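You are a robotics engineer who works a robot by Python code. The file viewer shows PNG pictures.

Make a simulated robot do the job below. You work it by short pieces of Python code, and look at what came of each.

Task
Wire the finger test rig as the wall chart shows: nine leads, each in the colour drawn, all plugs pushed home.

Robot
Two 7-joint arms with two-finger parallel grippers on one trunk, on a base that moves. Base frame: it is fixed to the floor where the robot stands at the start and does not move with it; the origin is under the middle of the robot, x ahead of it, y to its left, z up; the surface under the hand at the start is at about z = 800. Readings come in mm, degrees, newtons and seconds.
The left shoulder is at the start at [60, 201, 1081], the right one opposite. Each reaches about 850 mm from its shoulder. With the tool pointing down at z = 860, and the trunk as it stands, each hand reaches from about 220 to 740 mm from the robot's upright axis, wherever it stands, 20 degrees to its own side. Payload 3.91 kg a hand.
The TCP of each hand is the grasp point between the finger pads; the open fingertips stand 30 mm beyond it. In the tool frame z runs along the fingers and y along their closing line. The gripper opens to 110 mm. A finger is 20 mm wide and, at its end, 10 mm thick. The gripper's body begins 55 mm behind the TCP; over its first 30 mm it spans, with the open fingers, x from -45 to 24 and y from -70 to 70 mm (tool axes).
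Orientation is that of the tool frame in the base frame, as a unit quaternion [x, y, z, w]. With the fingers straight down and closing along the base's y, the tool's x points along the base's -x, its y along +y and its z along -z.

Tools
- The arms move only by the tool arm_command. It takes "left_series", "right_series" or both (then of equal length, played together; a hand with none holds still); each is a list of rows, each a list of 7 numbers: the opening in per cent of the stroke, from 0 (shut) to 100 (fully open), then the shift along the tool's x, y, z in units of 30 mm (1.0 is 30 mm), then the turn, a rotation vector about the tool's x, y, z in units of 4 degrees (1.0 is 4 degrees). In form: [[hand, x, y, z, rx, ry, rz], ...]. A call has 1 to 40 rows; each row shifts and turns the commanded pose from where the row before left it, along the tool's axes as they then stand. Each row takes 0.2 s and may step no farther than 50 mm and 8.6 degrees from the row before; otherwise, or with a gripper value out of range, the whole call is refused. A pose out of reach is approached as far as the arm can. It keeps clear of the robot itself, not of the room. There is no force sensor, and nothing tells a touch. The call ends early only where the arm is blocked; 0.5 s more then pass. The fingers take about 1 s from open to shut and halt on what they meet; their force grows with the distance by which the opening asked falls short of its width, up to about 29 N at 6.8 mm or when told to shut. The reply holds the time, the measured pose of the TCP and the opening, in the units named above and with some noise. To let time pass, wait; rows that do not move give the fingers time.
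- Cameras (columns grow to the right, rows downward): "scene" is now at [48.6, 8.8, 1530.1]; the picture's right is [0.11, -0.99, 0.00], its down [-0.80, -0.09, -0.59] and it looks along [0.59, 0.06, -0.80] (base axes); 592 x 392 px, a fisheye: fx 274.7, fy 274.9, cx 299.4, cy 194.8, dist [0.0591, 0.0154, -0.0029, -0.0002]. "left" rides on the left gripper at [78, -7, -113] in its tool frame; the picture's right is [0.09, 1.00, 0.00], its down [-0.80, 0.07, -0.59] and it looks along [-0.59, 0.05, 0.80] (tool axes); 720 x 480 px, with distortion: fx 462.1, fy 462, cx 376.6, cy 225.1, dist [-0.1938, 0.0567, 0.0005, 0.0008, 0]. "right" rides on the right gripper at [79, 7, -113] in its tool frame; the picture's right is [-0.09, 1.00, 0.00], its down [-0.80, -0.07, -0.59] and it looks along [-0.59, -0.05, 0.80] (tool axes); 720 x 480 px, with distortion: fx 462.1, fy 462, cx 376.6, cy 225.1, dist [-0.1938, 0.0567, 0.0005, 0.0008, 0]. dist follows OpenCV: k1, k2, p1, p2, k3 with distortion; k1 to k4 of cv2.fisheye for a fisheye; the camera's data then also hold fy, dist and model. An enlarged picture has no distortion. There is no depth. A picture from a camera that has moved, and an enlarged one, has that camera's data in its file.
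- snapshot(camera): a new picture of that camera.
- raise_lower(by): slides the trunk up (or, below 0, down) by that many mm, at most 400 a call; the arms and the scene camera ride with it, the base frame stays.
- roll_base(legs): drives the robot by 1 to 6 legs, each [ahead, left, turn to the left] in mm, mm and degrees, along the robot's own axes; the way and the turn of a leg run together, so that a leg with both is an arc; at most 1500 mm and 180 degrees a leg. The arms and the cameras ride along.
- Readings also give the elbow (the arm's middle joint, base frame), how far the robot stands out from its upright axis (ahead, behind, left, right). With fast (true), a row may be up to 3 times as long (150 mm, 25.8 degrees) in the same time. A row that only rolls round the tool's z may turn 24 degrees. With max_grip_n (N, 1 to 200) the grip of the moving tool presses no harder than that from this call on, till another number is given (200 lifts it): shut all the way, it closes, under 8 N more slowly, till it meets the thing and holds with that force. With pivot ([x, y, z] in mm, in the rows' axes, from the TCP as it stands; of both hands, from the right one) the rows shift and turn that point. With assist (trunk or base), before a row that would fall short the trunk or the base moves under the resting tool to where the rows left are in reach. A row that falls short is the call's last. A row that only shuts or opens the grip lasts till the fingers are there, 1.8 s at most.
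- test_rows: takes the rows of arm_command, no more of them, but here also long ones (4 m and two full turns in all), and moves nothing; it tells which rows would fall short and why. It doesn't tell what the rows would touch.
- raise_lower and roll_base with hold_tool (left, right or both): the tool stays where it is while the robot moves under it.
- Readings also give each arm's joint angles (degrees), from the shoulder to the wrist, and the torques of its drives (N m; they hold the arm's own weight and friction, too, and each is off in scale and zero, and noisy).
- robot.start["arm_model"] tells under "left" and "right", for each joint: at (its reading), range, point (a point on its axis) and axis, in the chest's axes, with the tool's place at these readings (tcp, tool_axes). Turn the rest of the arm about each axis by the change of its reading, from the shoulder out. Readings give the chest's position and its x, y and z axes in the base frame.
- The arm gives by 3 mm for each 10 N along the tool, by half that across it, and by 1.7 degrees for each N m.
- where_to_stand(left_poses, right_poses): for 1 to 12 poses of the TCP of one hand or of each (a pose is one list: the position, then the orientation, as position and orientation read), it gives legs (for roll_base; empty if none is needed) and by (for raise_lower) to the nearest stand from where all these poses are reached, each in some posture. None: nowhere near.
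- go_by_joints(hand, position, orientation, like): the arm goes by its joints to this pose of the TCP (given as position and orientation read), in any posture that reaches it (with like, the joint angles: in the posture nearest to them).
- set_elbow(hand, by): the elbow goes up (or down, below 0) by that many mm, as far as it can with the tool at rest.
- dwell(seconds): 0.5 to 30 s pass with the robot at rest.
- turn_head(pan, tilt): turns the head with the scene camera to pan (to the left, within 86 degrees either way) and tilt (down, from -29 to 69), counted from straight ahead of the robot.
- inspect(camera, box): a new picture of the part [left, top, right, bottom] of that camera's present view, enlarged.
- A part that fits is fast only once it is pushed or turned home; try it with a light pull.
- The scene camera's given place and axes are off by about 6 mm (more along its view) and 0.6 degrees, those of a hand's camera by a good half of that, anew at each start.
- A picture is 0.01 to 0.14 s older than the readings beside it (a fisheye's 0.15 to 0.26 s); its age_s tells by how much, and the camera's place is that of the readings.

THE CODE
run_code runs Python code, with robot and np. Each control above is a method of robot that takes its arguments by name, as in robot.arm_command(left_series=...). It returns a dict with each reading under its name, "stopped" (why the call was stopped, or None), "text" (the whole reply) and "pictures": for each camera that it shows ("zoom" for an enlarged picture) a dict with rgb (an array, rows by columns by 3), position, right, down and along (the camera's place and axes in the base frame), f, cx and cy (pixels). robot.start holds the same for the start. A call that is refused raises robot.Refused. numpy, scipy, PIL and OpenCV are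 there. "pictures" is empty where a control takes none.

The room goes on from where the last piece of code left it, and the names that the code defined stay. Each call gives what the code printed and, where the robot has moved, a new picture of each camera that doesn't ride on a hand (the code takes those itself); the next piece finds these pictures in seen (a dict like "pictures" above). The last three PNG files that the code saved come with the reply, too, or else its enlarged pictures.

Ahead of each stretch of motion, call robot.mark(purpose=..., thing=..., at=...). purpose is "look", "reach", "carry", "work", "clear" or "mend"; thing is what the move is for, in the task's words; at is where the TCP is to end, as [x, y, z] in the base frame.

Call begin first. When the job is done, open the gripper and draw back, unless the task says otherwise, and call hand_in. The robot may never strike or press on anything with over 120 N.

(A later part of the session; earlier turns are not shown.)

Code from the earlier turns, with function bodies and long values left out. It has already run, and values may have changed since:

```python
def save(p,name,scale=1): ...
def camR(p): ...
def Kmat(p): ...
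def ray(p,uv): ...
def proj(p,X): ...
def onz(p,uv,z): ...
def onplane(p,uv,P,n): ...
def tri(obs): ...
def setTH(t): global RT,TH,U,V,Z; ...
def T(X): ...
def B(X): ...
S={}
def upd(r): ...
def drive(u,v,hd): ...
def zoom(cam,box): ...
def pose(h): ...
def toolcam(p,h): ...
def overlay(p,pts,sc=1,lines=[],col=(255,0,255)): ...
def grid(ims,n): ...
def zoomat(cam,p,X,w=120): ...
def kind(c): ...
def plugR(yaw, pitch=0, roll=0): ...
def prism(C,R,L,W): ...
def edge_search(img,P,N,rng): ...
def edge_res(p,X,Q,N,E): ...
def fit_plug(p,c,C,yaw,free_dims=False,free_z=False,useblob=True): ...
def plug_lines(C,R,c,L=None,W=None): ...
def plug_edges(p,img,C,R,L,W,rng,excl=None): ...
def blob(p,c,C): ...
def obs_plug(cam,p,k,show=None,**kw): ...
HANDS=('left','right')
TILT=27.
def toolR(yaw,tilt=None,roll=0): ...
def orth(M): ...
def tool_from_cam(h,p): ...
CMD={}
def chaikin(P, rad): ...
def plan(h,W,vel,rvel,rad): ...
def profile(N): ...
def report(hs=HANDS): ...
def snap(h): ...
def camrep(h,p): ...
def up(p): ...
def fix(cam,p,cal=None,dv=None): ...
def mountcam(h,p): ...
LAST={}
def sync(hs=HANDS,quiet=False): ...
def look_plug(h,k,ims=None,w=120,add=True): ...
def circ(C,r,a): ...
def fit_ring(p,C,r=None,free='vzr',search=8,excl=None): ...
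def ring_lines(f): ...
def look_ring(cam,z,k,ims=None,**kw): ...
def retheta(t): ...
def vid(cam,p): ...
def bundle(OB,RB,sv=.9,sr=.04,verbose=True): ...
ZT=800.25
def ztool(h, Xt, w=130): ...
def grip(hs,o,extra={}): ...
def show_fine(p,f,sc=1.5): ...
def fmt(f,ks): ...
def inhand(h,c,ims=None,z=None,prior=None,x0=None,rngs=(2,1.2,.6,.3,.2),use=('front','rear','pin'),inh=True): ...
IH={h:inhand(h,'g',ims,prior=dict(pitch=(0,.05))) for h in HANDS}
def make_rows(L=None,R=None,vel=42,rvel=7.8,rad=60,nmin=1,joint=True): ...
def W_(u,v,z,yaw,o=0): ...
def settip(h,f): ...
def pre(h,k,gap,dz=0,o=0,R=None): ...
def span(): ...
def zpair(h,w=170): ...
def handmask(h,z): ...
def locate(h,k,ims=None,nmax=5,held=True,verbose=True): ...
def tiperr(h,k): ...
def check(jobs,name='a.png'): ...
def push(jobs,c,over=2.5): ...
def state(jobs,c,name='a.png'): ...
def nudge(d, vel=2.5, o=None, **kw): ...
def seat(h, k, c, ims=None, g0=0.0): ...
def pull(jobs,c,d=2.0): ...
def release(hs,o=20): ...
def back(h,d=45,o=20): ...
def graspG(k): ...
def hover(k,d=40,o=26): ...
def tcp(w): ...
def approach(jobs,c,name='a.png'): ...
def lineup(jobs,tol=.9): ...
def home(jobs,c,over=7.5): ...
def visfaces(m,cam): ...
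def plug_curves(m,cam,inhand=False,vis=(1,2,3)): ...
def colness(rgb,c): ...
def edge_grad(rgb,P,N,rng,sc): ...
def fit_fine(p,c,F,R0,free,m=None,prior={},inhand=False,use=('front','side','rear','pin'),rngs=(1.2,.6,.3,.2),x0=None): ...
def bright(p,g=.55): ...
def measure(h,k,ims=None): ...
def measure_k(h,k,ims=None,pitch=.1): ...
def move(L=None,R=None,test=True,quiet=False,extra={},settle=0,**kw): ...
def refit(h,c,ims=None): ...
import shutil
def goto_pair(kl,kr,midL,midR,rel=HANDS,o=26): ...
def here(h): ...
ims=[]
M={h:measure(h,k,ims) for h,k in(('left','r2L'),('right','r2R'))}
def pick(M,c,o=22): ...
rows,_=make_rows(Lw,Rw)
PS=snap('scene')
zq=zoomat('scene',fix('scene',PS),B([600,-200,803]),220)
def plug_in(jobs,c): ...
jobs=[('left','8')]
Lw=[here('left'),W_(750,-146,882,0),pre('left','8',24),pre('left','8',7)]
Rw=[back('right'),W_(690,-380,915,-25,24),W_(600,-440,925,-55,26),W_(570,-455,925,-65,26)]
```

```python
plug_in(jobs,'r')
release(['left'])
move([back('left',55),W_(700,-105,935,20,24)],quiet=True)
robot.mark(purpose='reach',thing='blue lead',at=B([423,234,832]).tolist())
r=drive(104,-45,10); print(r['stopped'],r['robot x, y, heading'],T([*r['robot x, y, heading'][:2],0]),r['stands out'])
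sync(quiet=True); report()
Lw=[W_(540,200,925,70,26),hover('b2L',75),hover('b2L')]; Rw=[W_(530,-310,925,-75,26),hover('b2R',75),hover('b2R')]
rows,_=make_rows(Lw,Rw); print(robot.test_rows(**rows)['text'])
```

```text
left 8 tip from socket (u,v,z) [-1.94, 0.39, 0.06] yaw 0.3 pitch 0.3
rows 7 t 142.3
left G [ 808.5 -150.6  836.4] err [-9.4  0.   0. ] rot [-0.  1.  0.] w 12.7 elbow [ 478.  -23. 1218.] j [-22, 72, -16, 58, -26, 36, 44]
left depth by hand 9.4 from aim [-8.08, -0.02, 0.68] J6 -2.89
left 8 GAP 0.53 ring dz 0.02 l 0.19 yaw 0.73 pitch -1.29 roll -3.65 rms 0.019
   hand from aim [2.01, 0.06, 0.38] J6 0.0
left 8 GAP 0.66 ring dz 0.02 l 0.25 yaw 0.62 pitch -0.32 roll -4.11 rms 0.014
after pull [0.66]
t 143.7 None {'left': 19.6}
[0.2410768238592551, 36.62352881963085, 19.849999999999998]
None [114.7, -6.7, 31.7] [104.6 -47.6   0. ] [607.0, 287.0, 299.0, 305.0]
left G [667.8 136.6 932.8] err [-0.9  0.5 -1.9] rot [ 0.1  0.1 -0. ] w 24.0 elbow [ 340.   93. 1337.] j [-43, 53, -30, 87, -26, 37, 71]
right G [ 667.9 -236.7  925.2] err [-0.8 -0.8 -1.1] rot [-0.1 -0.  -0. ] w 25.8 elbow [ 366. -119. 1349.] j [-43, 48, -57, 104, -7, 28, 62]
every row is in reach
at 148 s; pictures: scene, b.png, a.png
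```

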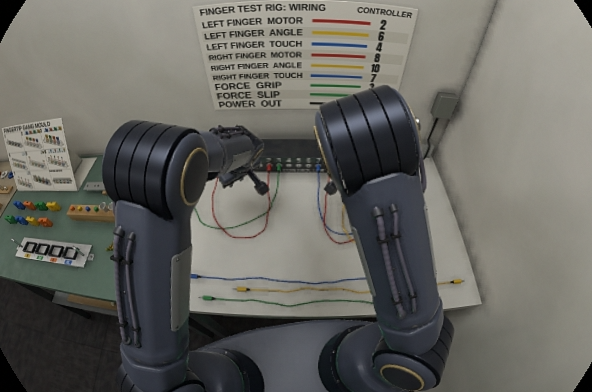

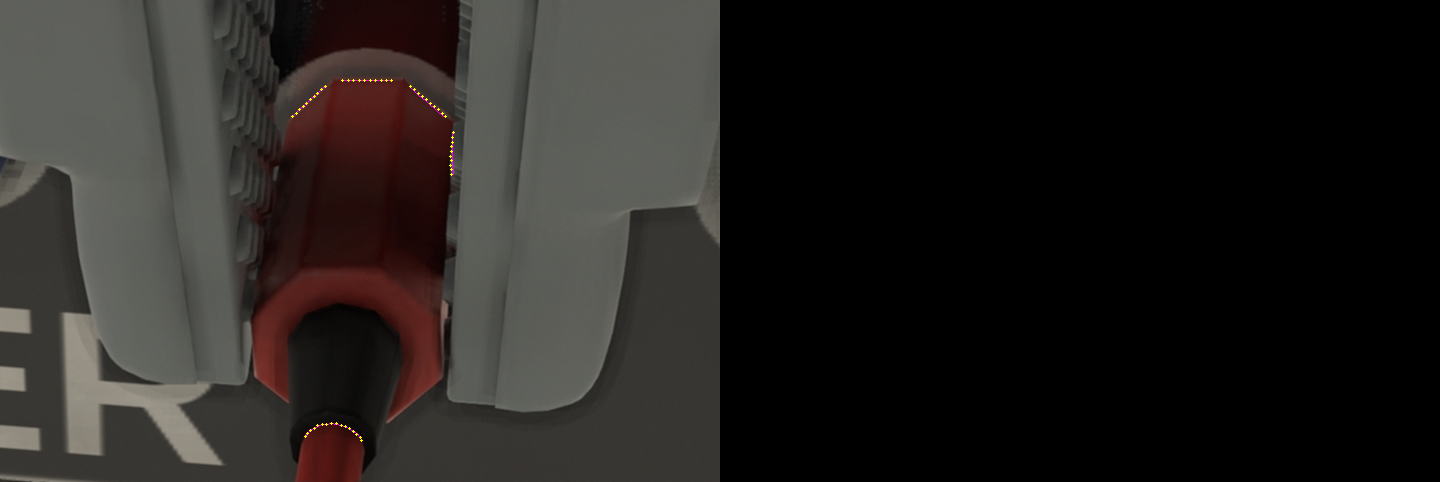

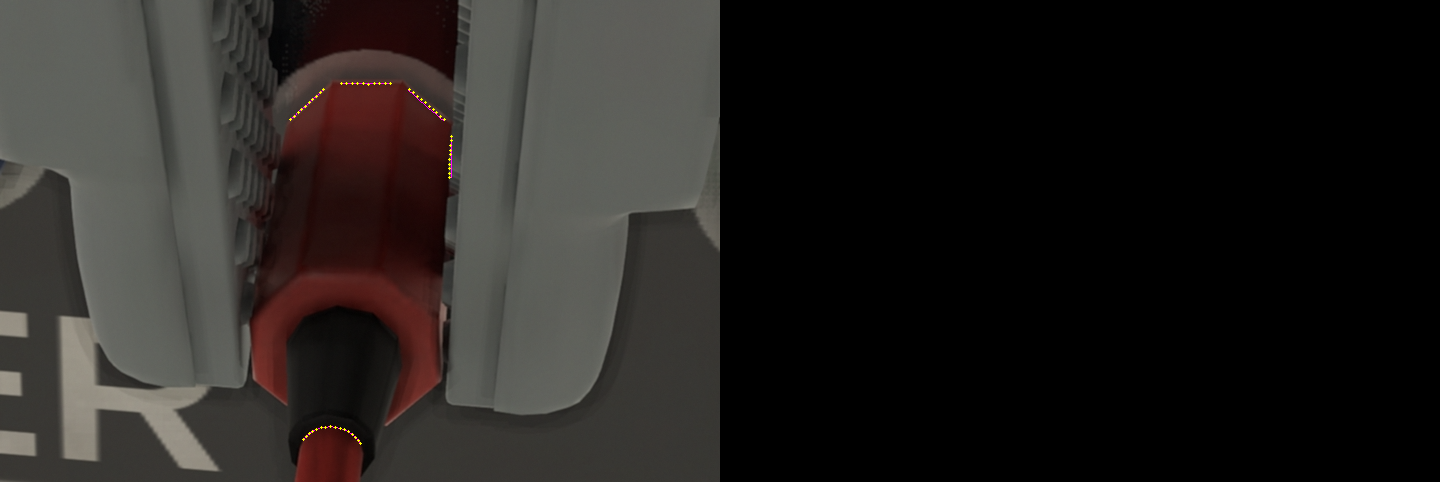

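```python
robot.mark(purpose='reach',thing='both plugs of the blue lead',at=tcp(Lw[-1]))
move(Lw,Rw,settle=1); sync(); ims=[]; M={h:measure(h,k,ims) for h,k in(('left','b2L'),('right','b2R'))}
grid(ims+[up(LAST['left']),up(LAST['right'])],2).save('b.png')
```

```text
rows 11 t 150.8
left G [420.5 229.5 839.6] err [-2.  -1.1 -1.7] rot [-0.1  0.  -0.2] w 25.8 elbow [ 315.   25. 1328.] j [-56, 58, -49, 126, -15, 20, 112]
right G [ 424.6 -357.6  840.2] err [-0.3 -1.2 -1.2] rot [ 0.1 -0.4 -0.2] w 25.8 elbow [ 392. -105. 1326.] j [-39, 54, -65, 139, 8, 6, 85]
left cam-derived err [-2.3 -1.1 -1.9] [0.03, -0.12, -0.27]
right cam-derived err [-0.3  0.5 -1. ] [0.11, -0.31, -0.01]
left b2L [421.8 248.6 805.4] moved [-0.9  0.1 -0.5] yaw 90.1 f 1.02 l -0.02 u -0.50 roll -2.44 rms 0.022 cost 0.52 table 799.7
right b2R [ 422.4 -374.9  804.2] moved [-1.9 -0.7 -1.6] yaw -90.1 f 2.45 l -0.06 u -1.61 roll -5.58 rms 0.015 cost 0.33 table 798.5
at 151 s; pictures: scene, b.png
```

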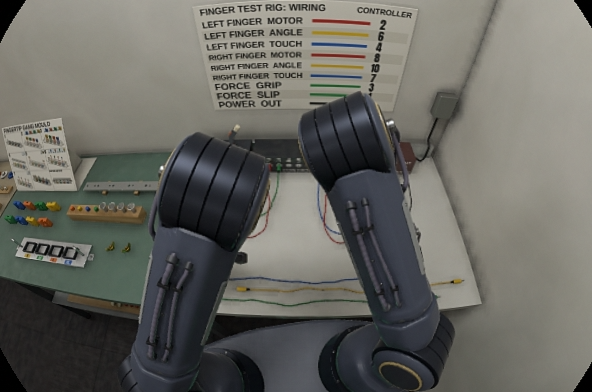

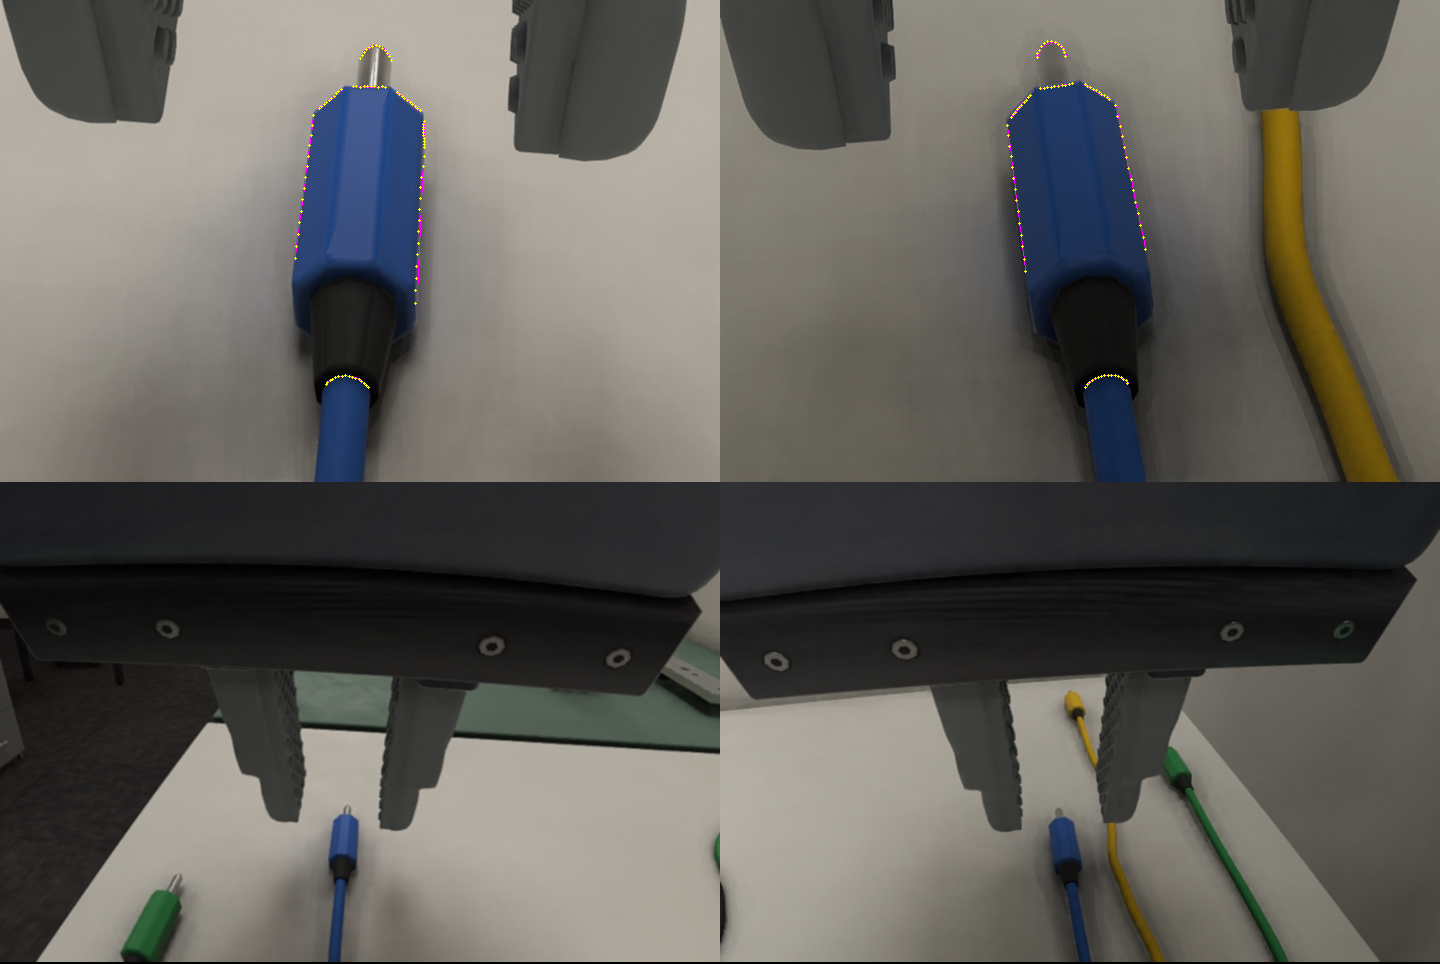

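```python
def temper(M):
    out={}
    for h,(C,yaw,g) in M.items():
        d=C-fix(h,LAST[h])['position']; e=.5*(ZT-(C[2]-g['h'])); out[h]=(C+d*e/d[2],yaw,g)
    return out
pick(temper(M),'b',o=18.5)
assert all(10<S[h+'_gripper_width']<12 for h in HANDS)
jobs=[('left','lt'),('right','4')]
Lw=[W_(455,225,915,75),W_(630,185,1040,15),W_(742,147,895,0),pre('left','lt',22),pre('left','lt',7)]
Rw=[W_(455,-335,915,-80),W_(630,-80,1040,-20),W_(742,-15,895,0),pre('right','4',22),pre('right','4',7)]
rows,_=make_rows(Lw,Rw); print(len(rows['left_series']),span()); print(robot.test_rows(**rows))
```

```text
None 152.6
left G [423.1 248.  806.3] err [1.3 1.4 0.5] rot [0.1 0.3 0.2] w 10.8 elbow [ 349.   31. 1298.] j [-49, 64, -48, 124, -14, 15, 112]
right G [ 419.5 -374.2  807.8] err [-3.  -1.8  2.6] rot [-0.1  0.5 -0.4] w 10.7 elbow [ 432. -123. 1293.] j [-28, 58, -58, 138, 8, -2, 83]
left cam-derived err [2.5 2.1 1.4] [0.16, 0.25, 0.18]
right cam-derived err [-2.6  0.6  2.7] [-0.02, 0.6, -0.35]
expected u -0.38
left f 0.25 l -0.20 u -0.48 yaw -0.37 pitch -0.17 roll -4.85 rms 0.011 sd u 0.26 tip [27.0, -0.29, -0.52]
expected u -0.82
right f 1.52 l -0.40 u -1.28 yaw -0.98 pitch -0.10 roll -3.34 rms 0.020 sd u 0.27 tip [28.27, -0.64, -1.3]
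19 [613, 597, 573, 543, 519, 483, 445, 406, 368, 330, 295, 265, 235, 212, 190, 171, 161, 161, 161]
{'stopped': None, 'text': 'every row is in reach', 'every row is in reach': '', 'pictures': {}}
at 153 s; pictures: scene, c.png
```

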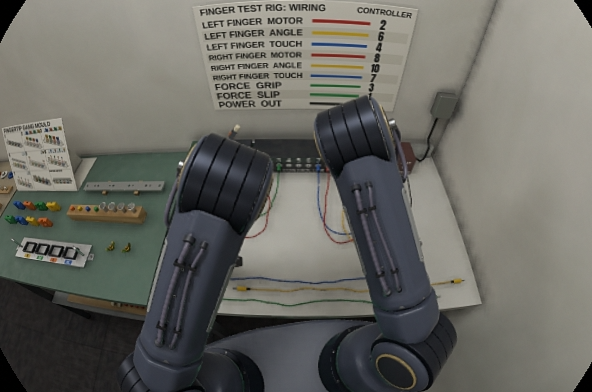

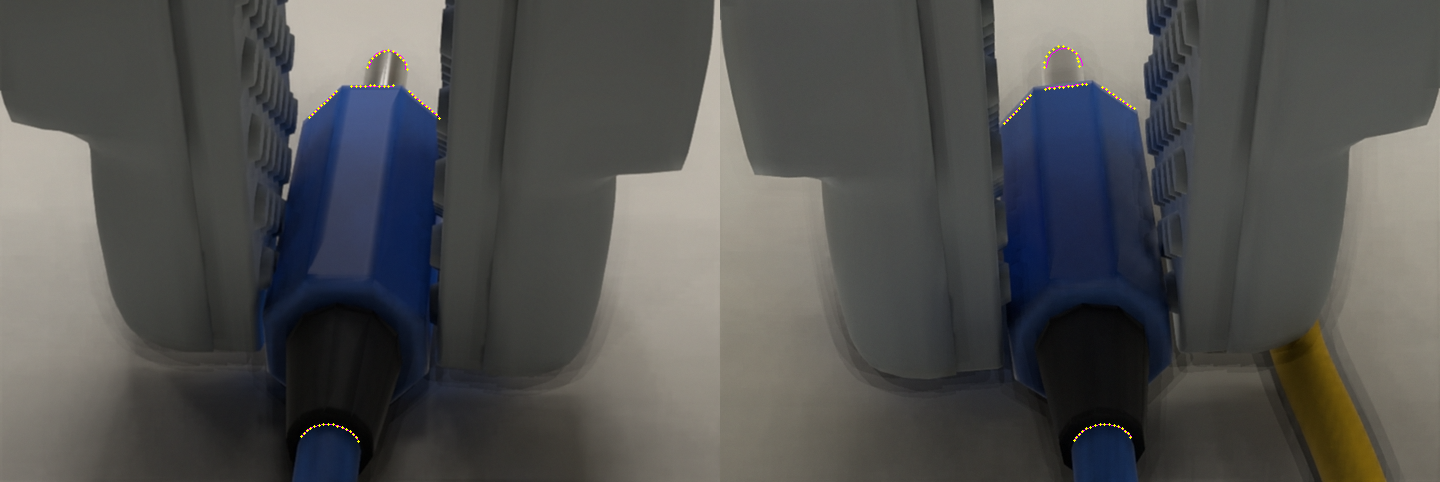

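```python
robot.mark(purpose='carry',thing='blue lead to LEFT FINGER TOUCH and controller 4',at=tcp(Lw[-1]))
move(Lw,Rw,settle=1); approach(jobs,'b')
PS=snap('scene'); zq=zoomat('scene',fix('scene',PS),B([560,-50,803]),300); save(zq,'b.png',1.5)
```

```text
rows 20 t 157.7
left G [791.1 147.  836.8] err [ 0.7  0.2 -1.9] rot [-0.   0.1  0.2] w 10.8 elbow [ 431.  183. 1228.] j [-14, 68, -9, 63, -22, 28, 15]
right G [788.3 -12.4 839. ] err [-0.8  1.5 -0.4] rot [-0.2 -0.2  0.3] w 10.7 elbow [ 446.  -85. 1248.] j [-30, 69, -32, 71, -5, 25, 32]
left f 0.16 l -0.03 u -0.48 yaw 0.19 pitch -0.14 roll -4.95 rms 0.007 sd u 0.05 tip [26.91, 0.02, -0.51]
left lt rings [('la', 28), ('1', 72), ('lm', 46), ('2', 45), ('3', 48)] dv [-2.15, 1.0, 0.28] [0.1, -0.04, 0.05] rms 0.14 sd 0.48
left lt tip from socket (u,v,z) [-6.74, 1.46, 0.2] yaw 0.4 pitch -0.1
right f 1.90 l -0.35 u -1.28 yaw -1.05 pitch 0.26 roll -3.38 rms 0.004 sd u 0.05 tip [28.64, -0.61, -1.21]
right 4 rings [('2', 46), ('6', 72), ('1', 72), ('7', 51), ('8', 47)] dv [-0.94, 0.54, 0.84] [-0.18, 0.03, -0.02] rms 0.12 sd 0.48
right 4 tip from socket (u,v,z) [-7.96, 2.85, -0.34] yaw -0.7 pitch 0.5
at 158 s; pictures: scene, a.png, b.png
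```

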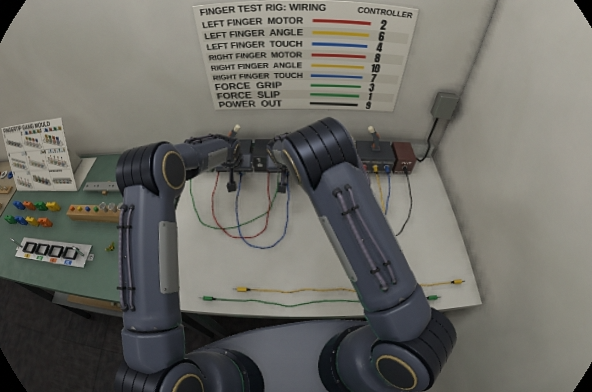

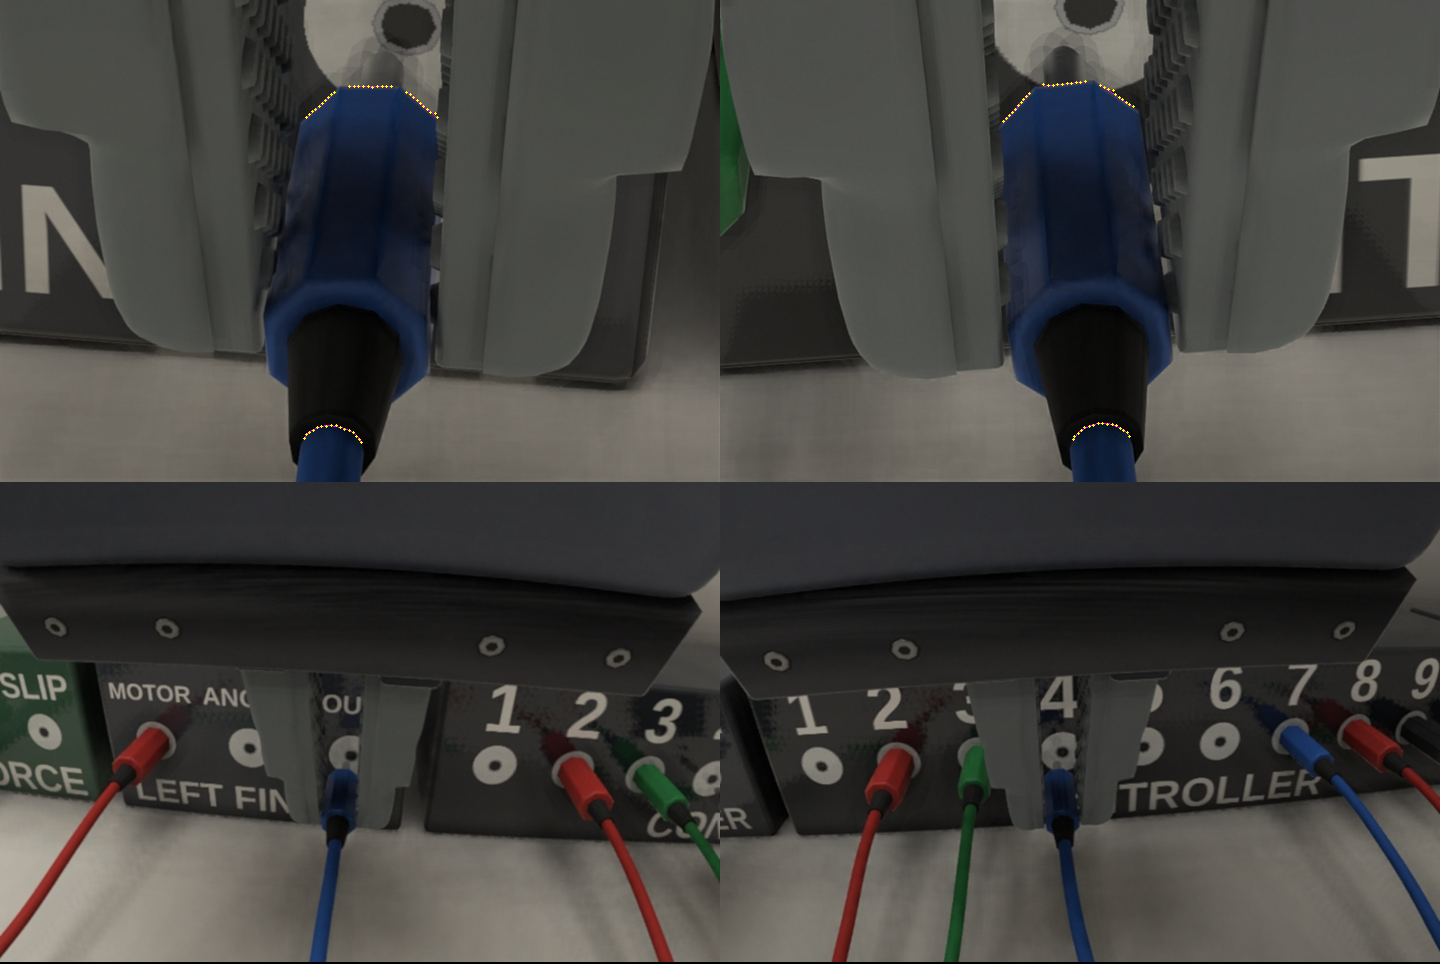

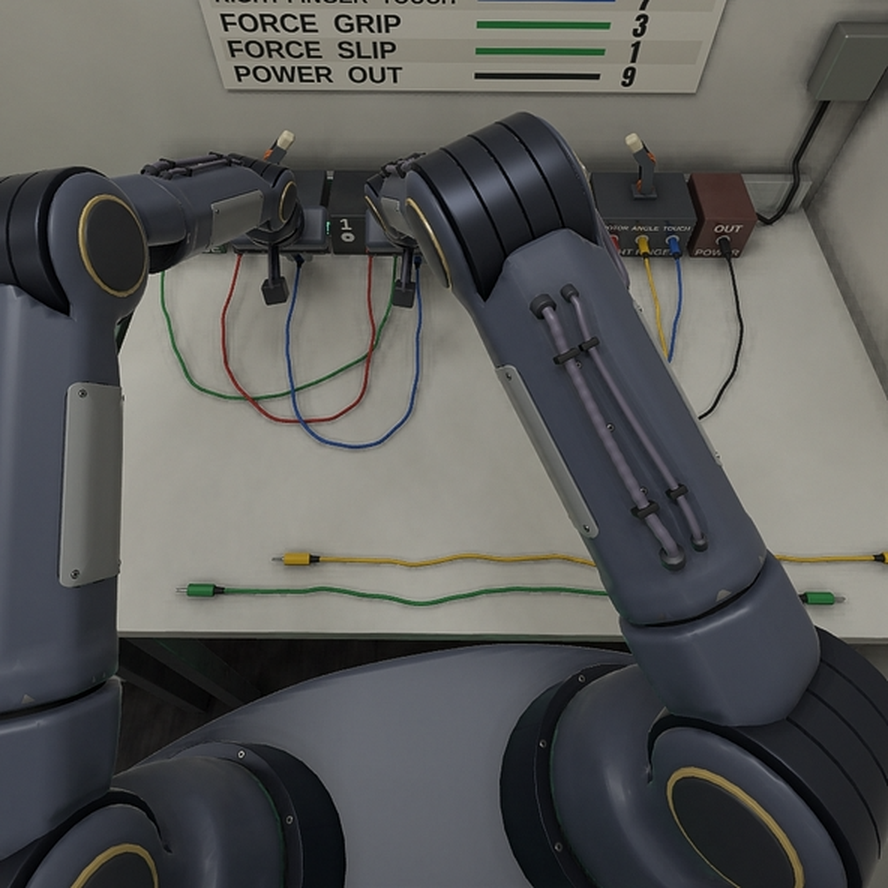

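```python
plug_in(jobs,'b')
Lw=[back('left'),W_(600,125,920,45,24),hover('y2L',75,24),hover('y2L',40,24),hover('y2L',0,24)]; Rw=[back('right'),W_(600,-280,920,-45,24),hover('y2R',75,24),hover('y2R',40,24),hover('y2R',0,24)]
rows,_=make_rows(Lw,Rw); print(robot.test_rows(**rows)['text'])
```

```text
left lt tip from socket (u,v,z) [-2.29, -0.77, 0.18] yaw 0.4 pitch -0.1
right 4 tip from socket (u,v,z) [-1.31, -1.09, -0.22] yaw -1.2 pitch 0.3
rows 8 t 160.3
left G [810.7 146.  838.1] err [-8.3 -0.5 -0.6] rot [ 0.1  1.1 -0.3] w 10.8 elbow [ 442.  185. 1202.] j [-13, 72, -7, 52, -21, 35, 12]
right G [808.3 -14.9 838.5] err [-9.  -1.  -0.8] rot [-0.5  1.  -0.1] w 10.7 elbow [ 464.  -92. 1233.] j [-26, 71, -30, 62, -5, 31, 30]
left depth by hand 13.4 from aim [-8.13, 0.04, 0.36] J6 -3.74
left lt GAP 0.44 ring dz 0.02 l 0.15 yaw 0.25 pitch -0.64 roll -4.72 rms 0.021
right depth by hand 13.4 from aim [-8.09, -0.39, 0.53] J6 -4.47
right 4 GAP 0.65 ring dz 0.02 l 0.07 yaw -0.37 pitch -0.64 roll -3.28 rms 0.020
   hand from aim [1.94, 0.01, -0.15] J6 -0.31
left lt GAP 0.25 ring dz -0.00 l -0.08 yaw -0.06 pitch 1.33 roll -4.99 rms 0.010
   hand from aim [1.91, -0.46, 0.05] J6 -0.49
right 4 GAP 0.81 ring dz -0.00 l 0.31 yaw 1.50 pitch -0.41 roll -3.87 rms 0.032
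after pull [0.25, 0.81]
every row is in reach
at 161 s; pictures: scene, b.png, a.png
```

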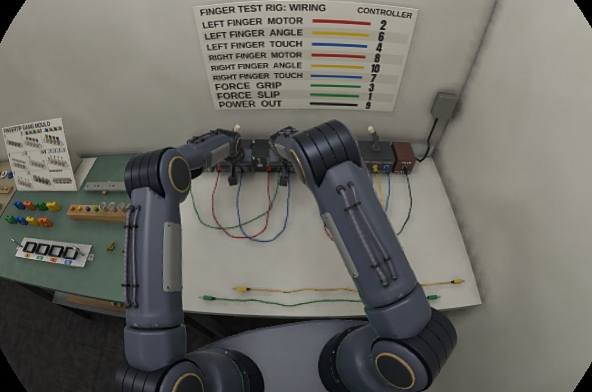

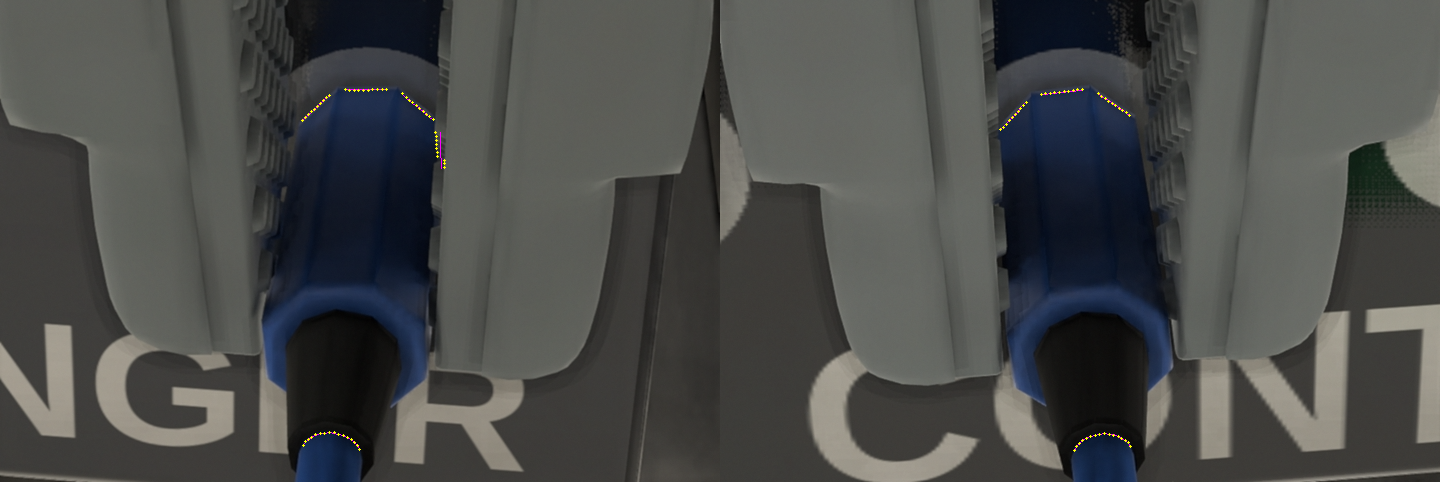

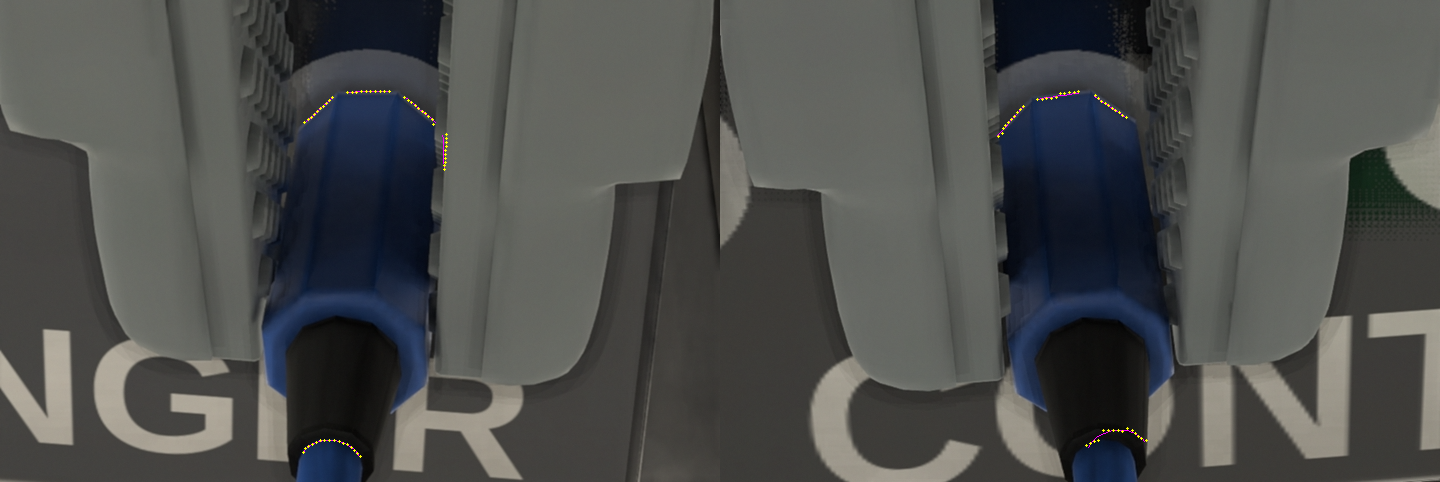

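```python
M=goto_pair('y2L','y2R',W_(600,135,920,45,24),W_(580,-320,920,-50,24),o=24)
print(np.linalg.norm(np.array(S['left_elbow'])-S['right_elbow']))
```

```text
t 161.9 None {'left': 19.9, 'right': 19.8}
rows 20 t 166.9
left G [394.8  83.1 841.2] err [ 1.5 -0.9 -0.1] rot [-0.1 -0.1 -0.3] w 23.6 elbow [ 223.  -69. 1311.] j [-80, 67, -45, 121, 10, 35, 114]
right G [ 400.3 -503.8  840.1] err [-0.8 -1.4 -1.2] rot [ 0.1 -0.  -0.2] w 23.6 elbow [ 423. -272. 1335.] j [-5, 39, -66, 134, 3, -5, 55]
left cam-derived err [ 0.1 -0.1  1.1] [-0.11, -0.13, -0.19]
right cam-derived err [-1.7 -0.8 -2.2] [0.24, -0.08, -0.18]
left y2L [393.  103.7 806.2] moved [-0.6  1.8  0.3] yaw 90.7 f -0.21 l -0.00 u 0.35 roll -0.20 rms 0.019 cost 0.29 table 800.6
right y2R [ 398.8 -522.5  803.5] moved [-2.2 -2.2 -2.3] yaw -89.8 f 3.41 l 0.05 u -2.33 roll 0.87 rms 0.018 cost 0.33 table 797.9
285.7722519769895
at 167 s; pictures: scene, b.png
```

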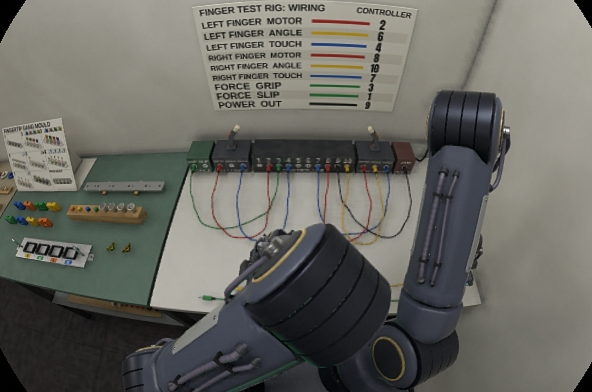

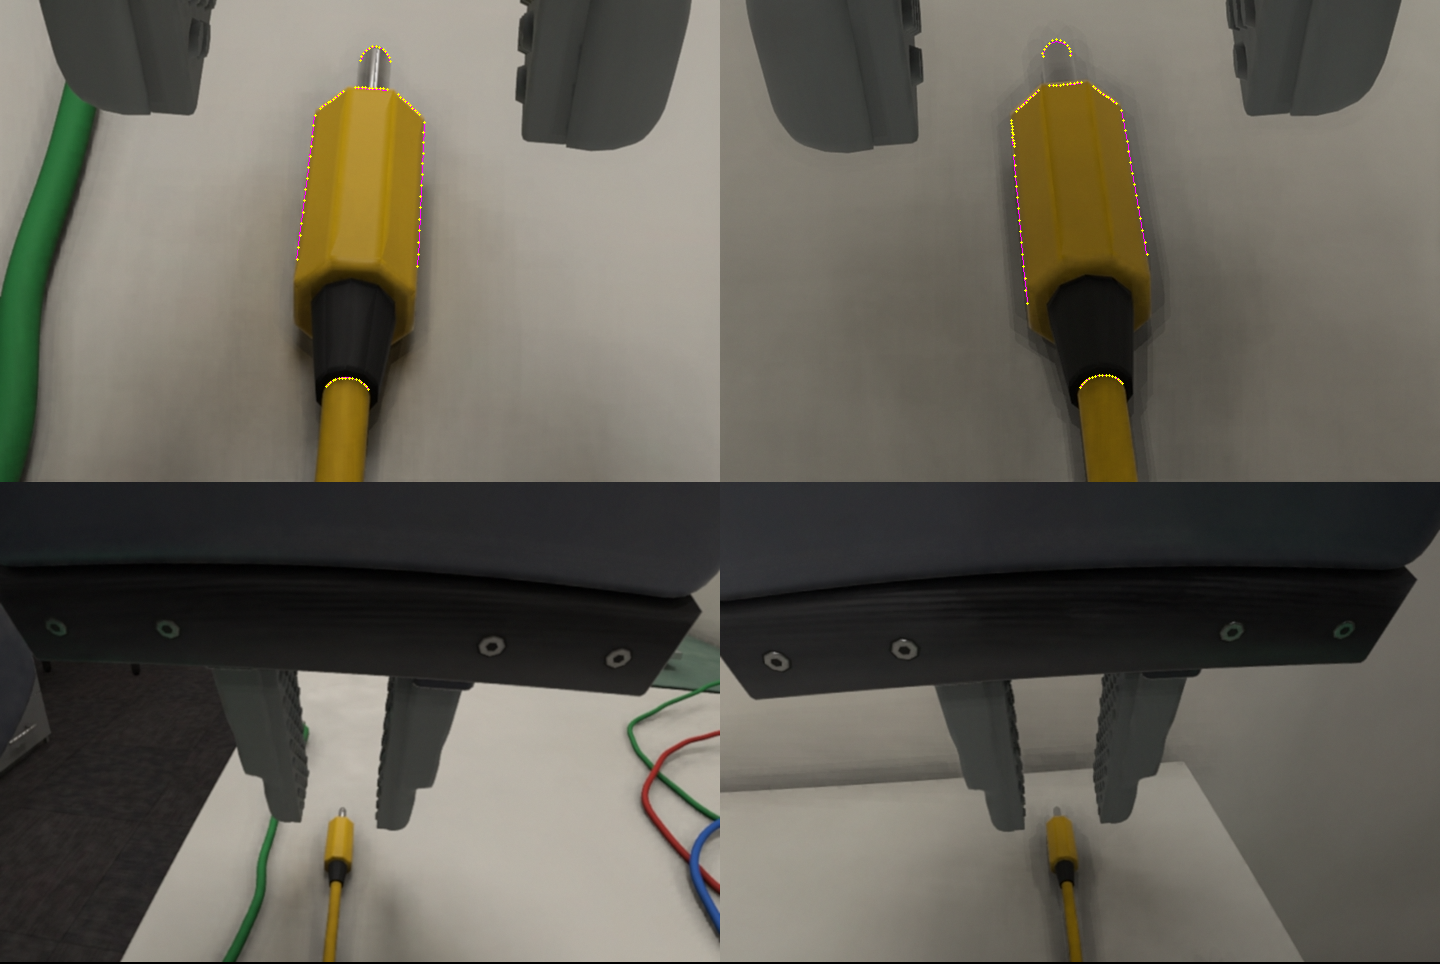

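```python
def temper(M):
    out={}
    for h,(C,yaw,g) in M.items():
        P,R=pose(h); dz=.5*((P+30*R[:,2])[2]-CMD[h][0][2])
        d=C-fix(h,LAST[h])['position']; e=.35*(ZT-(C[2]-g['h'])-dz); out[h]=(C+d*e/d[2],yaw,g)
    return out
print(S['left_joint torques'])
pick(temper(M),'y',o=21)
assert all(10<S[h+'_gripper_width']<12 for h in HANDS)
jobs=[('left','la'),('right','6')]
Lw=[W_(455,115,905,70),W_(630,190,1025,15),W_(742,189,895,0),pre('left','la',22),pre('left','la',7)]
Rw=[W_(455,-450,905,-78),W_(630,-160,1025,-20),W_(742,-83,895,0),pre('right','6',22),pre('right','6',7)]
rows,_=make_rows(Lw,Rw); print(len(rows['left_series']),span()); print(robot.test_rows(**rows)['text'])
```

```text
[-2.45, -11.11, -3.17, -1.65, -0.25, 0.16, 0.01]
None 168.8
left G [392.4 101.1 805.8] err [-0.7 -0.9 -0.8] rot [ 0.1  0.2 -0.2] w 10.5 elbow [ 255.  -76. 1291.] j [-75, 72, -42, 121, 12, 29, 113]
right G [ 400.6 -519.8  805.1] err [1.8 0.4 0.7] rot [-0.3  0.2  0.3] w 10.7 elbow [ 450. -298. 1303.] j [6, 44, -57, 130, 2, -11, 56]
left cam-derived err [ 1.1 -2.7 -0.1] [0.05, 0.14, -0.01]
right cam-derived err [3.1 1.3 2.2] [-0.35, 0.08, 0.25]
expected u -0.15
left f 0.30 l -0.05 u 0.20 yaw 0.03 pitch -0.01 roll 1.53 rms 0.011 sd u 0.26 tip [27.05, -0.04, 0.2]
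expected u 0.01
right f 3.16 l 0.14 u -1.72 yaw 0.70 pitch -0.31 roll -0.34 rms 0.016 sd u 0.27 tip [29.91, 0.31, -1.8]
20 [612, 600, 583, 564, 546, 522, 496, 471, 446, 420, 395, 369, 347, 327, 310, 293, 278, 272, 272, 271]
every row is in reach
at 169 s; pictures: scene, c.png
```

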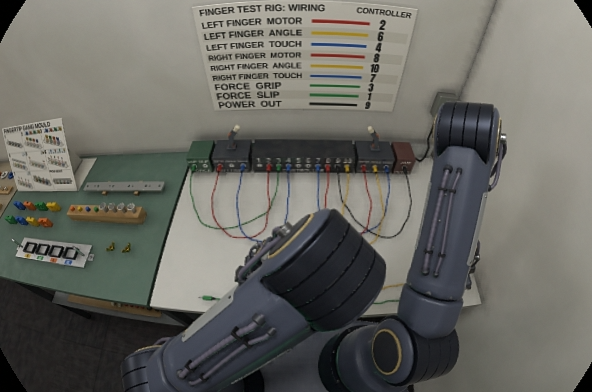

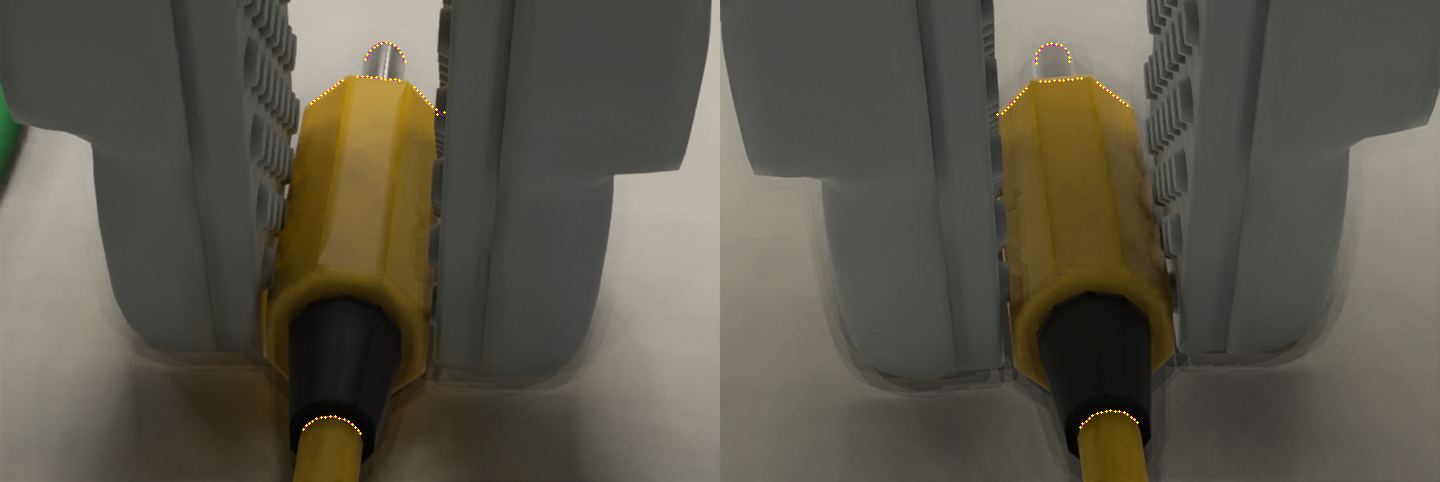

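```python
x=IH['right']['x']; x['f']+=(x['u']+1.2)/np.tan(np.radians(29)); x['u']=-1.2; x['pitch']-=.4; refit('right','y')
Rw[-2:]=[pre('right','6',22),pre('right','6',7)]
robot.mark(purpose='carry',thing='yellow lead to LEFT FINGER ANGLE and controller 6',at=tcp(Lw[-1]))
move(Lw,Rw,settle=1); approach(jobs,'y')
PS=snap('scene'); zq=zoomat('scene',fix('scene',PS),B([560,-50,803]),300); save(zq,'b.png',1.5)
```

```text
right f 2.23 l 0.18 u -1.20 yaw 0.67 pitch -0.70 roll -0.39 rms 0.013 sd u 0.05 tip [28.97, 0.34, -1.38]
rows 21 t 174.1
left G [788.5 191.9 835.7] err [-1.9  3.3 -2.3] rot [-0.  -0.1  0.2] w 10.4 elbow [ 428.  207. 1230.] j [-11, 66, -12, 63, -14, 27, 5]
right G [788.2 -85.7 840.8] err [-0.2 -2.8  1.3] rot [-0.  -0.3 -0. ] w 10.7 elbow [ 455. -123. 1266.] j [-25, 64, -33, 78, 0, 19, 20]
left f 0.25 l -0.05 u 0.20 yaw 0.16 pitch 0.14 roll 1.80 rms 0.005 sd u 0.05 tip [27.0, -0.01, 0.23]
left la rings [('lt', 50), ('slip', 72), ('1', 72), ('2', 46), ('grip', 46)] dv [-1.44, 0.73, 0.07] [0.15, -0.08, -0.13] rms 0.16 sd 0.46
left la tip from socket (u,v,z) [-9.1, 5.13, -1.52] yaw 0.3 pitch 0.4
right f 2.84 l -0.06 u -1.20 yaw 0.09 pitch 0.06 roll -0.79 rms 0.008 sd u 0.05 tip [29.59, -0.03, -1.19]
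right 6 rings [('5', 38), ('4', 51), ('8', 45), ('3', 43), ('9', 20)] dv [-0.64, -1.58, 0.17] [-0.23, 0.03, 0.03] rms 0.17 sd 0.57
right 6 tip from socket (u,v,z) [-6.27, -2.32, 1.33] yaw -0.0 pitch 0.3
at 174 s; pictures: scene, a.png, b.png
```

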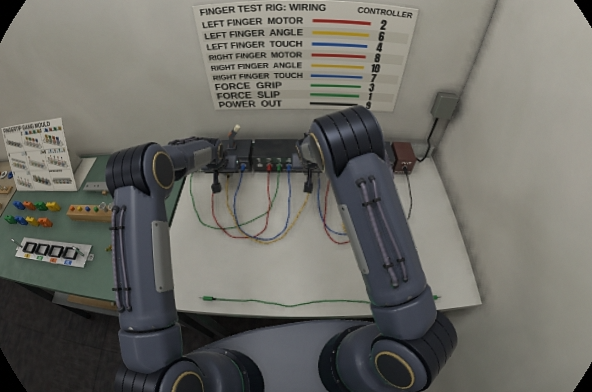

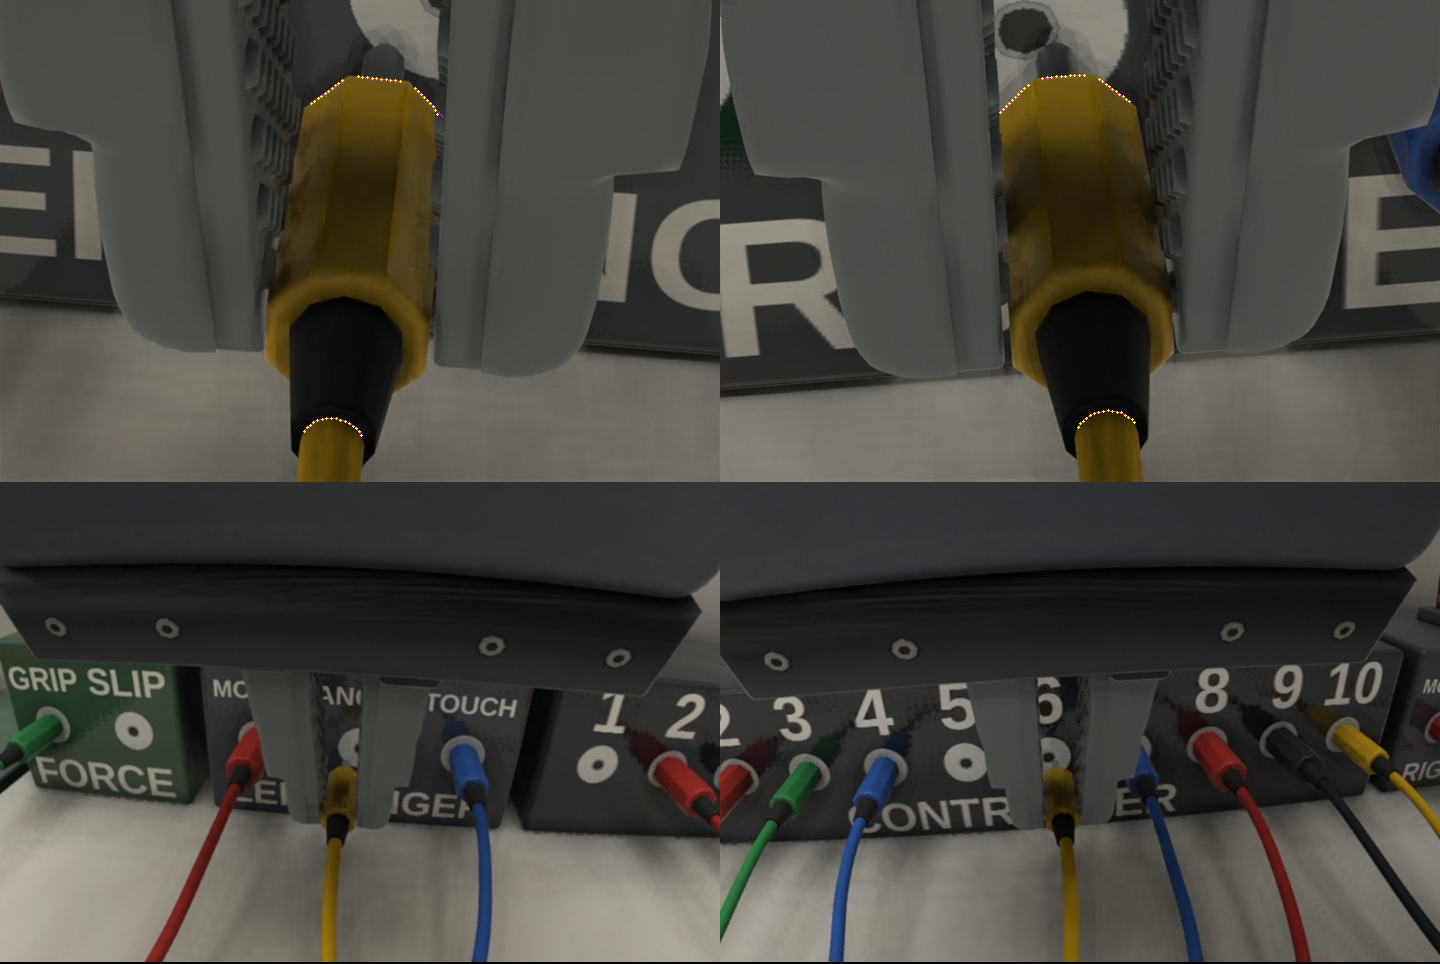

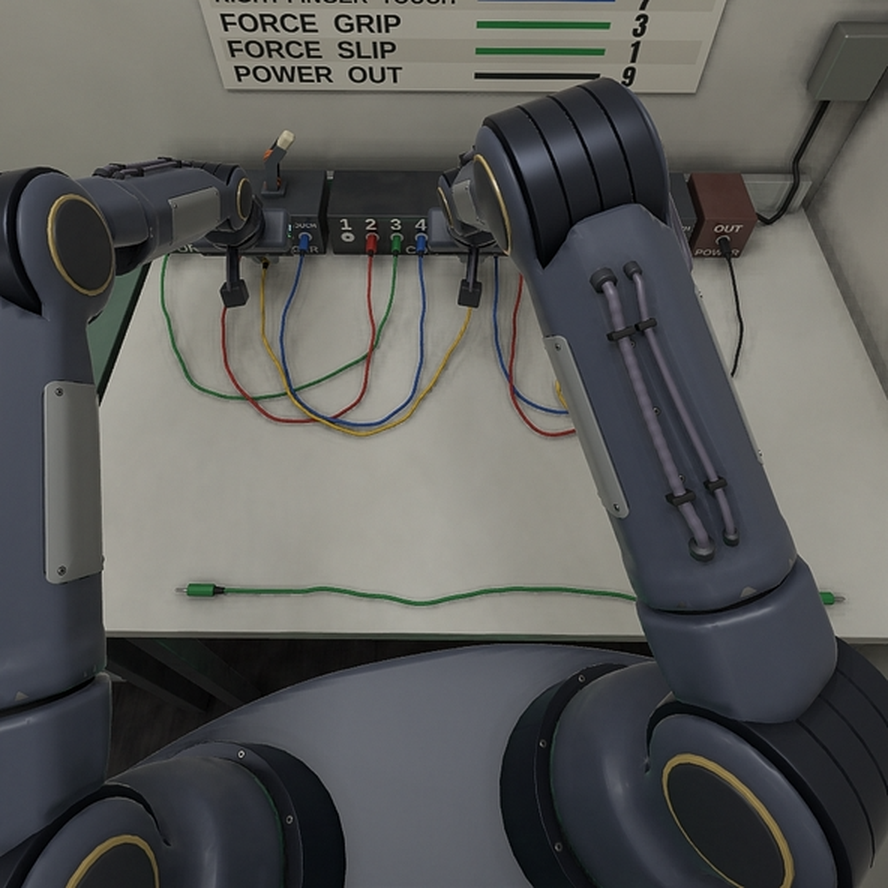

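```python
plug_in(jobs,'y')
Lw=[back('left'),W_(580,200,920,45,24),hover('g2L',75,24),hover('g2L',40,24),hover('g2L',0,24)]; Rw=[back('right'),W_(570,-300,920,-50,24),hover('g2R',75,24),hover('g2R',40,24),hover('g2R',0,24)]
rows,_=make_rows(Lw,Rw); print(robot.test_rows(**rows)['text'])
```

```text
left la tip from socket (u,v,z) [-2.31, -0.19, 0.64] yaw -0.1 pitch 0.2
right 6 tip from socket (u,v,z) [-2.37, -0.09, -0.08] yaw -0.0 pitch -0.3
rows 8 t 177.0
left G [811.4 187.1 835.8] err [-7.5 -1.4 -2.1] rot [-0.1  1.6  0.4] w 10.4 elbow [ 438.  197. 1205.] j [-10, 71, -11, 52, -13, 35, 4]
right G [810.4 -83.  838.7] err [-5.9 -0.4 -0.6] rot [-0.3  0.7 -0.3] w 10.7 elbow [ 470. -125. 1249.] j [-22, 66, -32, 70, 0, 25, 20]
left depth by hand 13.4 from aim [-8.16, -0.16, -0.09] J6 -3.77
left la GAP 0.71 ring dz 0.03 l -0.08 yaw -0.94 pitch 0.72 roll 1.19 rms 0.026
right depth by hand 15.0 from aim [-6.56, 0.04, -0.07] J6 -3.98
right 6 GAP -0.29 ring dz -0.02 l 0.02 yaw -0.13 pitch -1.20 roll -1.17 rms 0.009
   hand from aim [2.04, -0.19, 0.01] J6 -0.31
left la GAP 0.50 ring dz 0.01 l -0.10 yaw -1.05 pitch 0.78 roll 0.98 rms 0.026
   hand from aim [2.03, 0.04, -0.45] J6 -0.31
right 6 GAP -0.10 ring dz -0.02 l 0.03 yaw -0.13 pitch -0.47 roll -1.03 rms 0.005
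after pull [0.5, -0.1]
every row is in reach
at 178 s; pictures: scene, b.png, a.png
```

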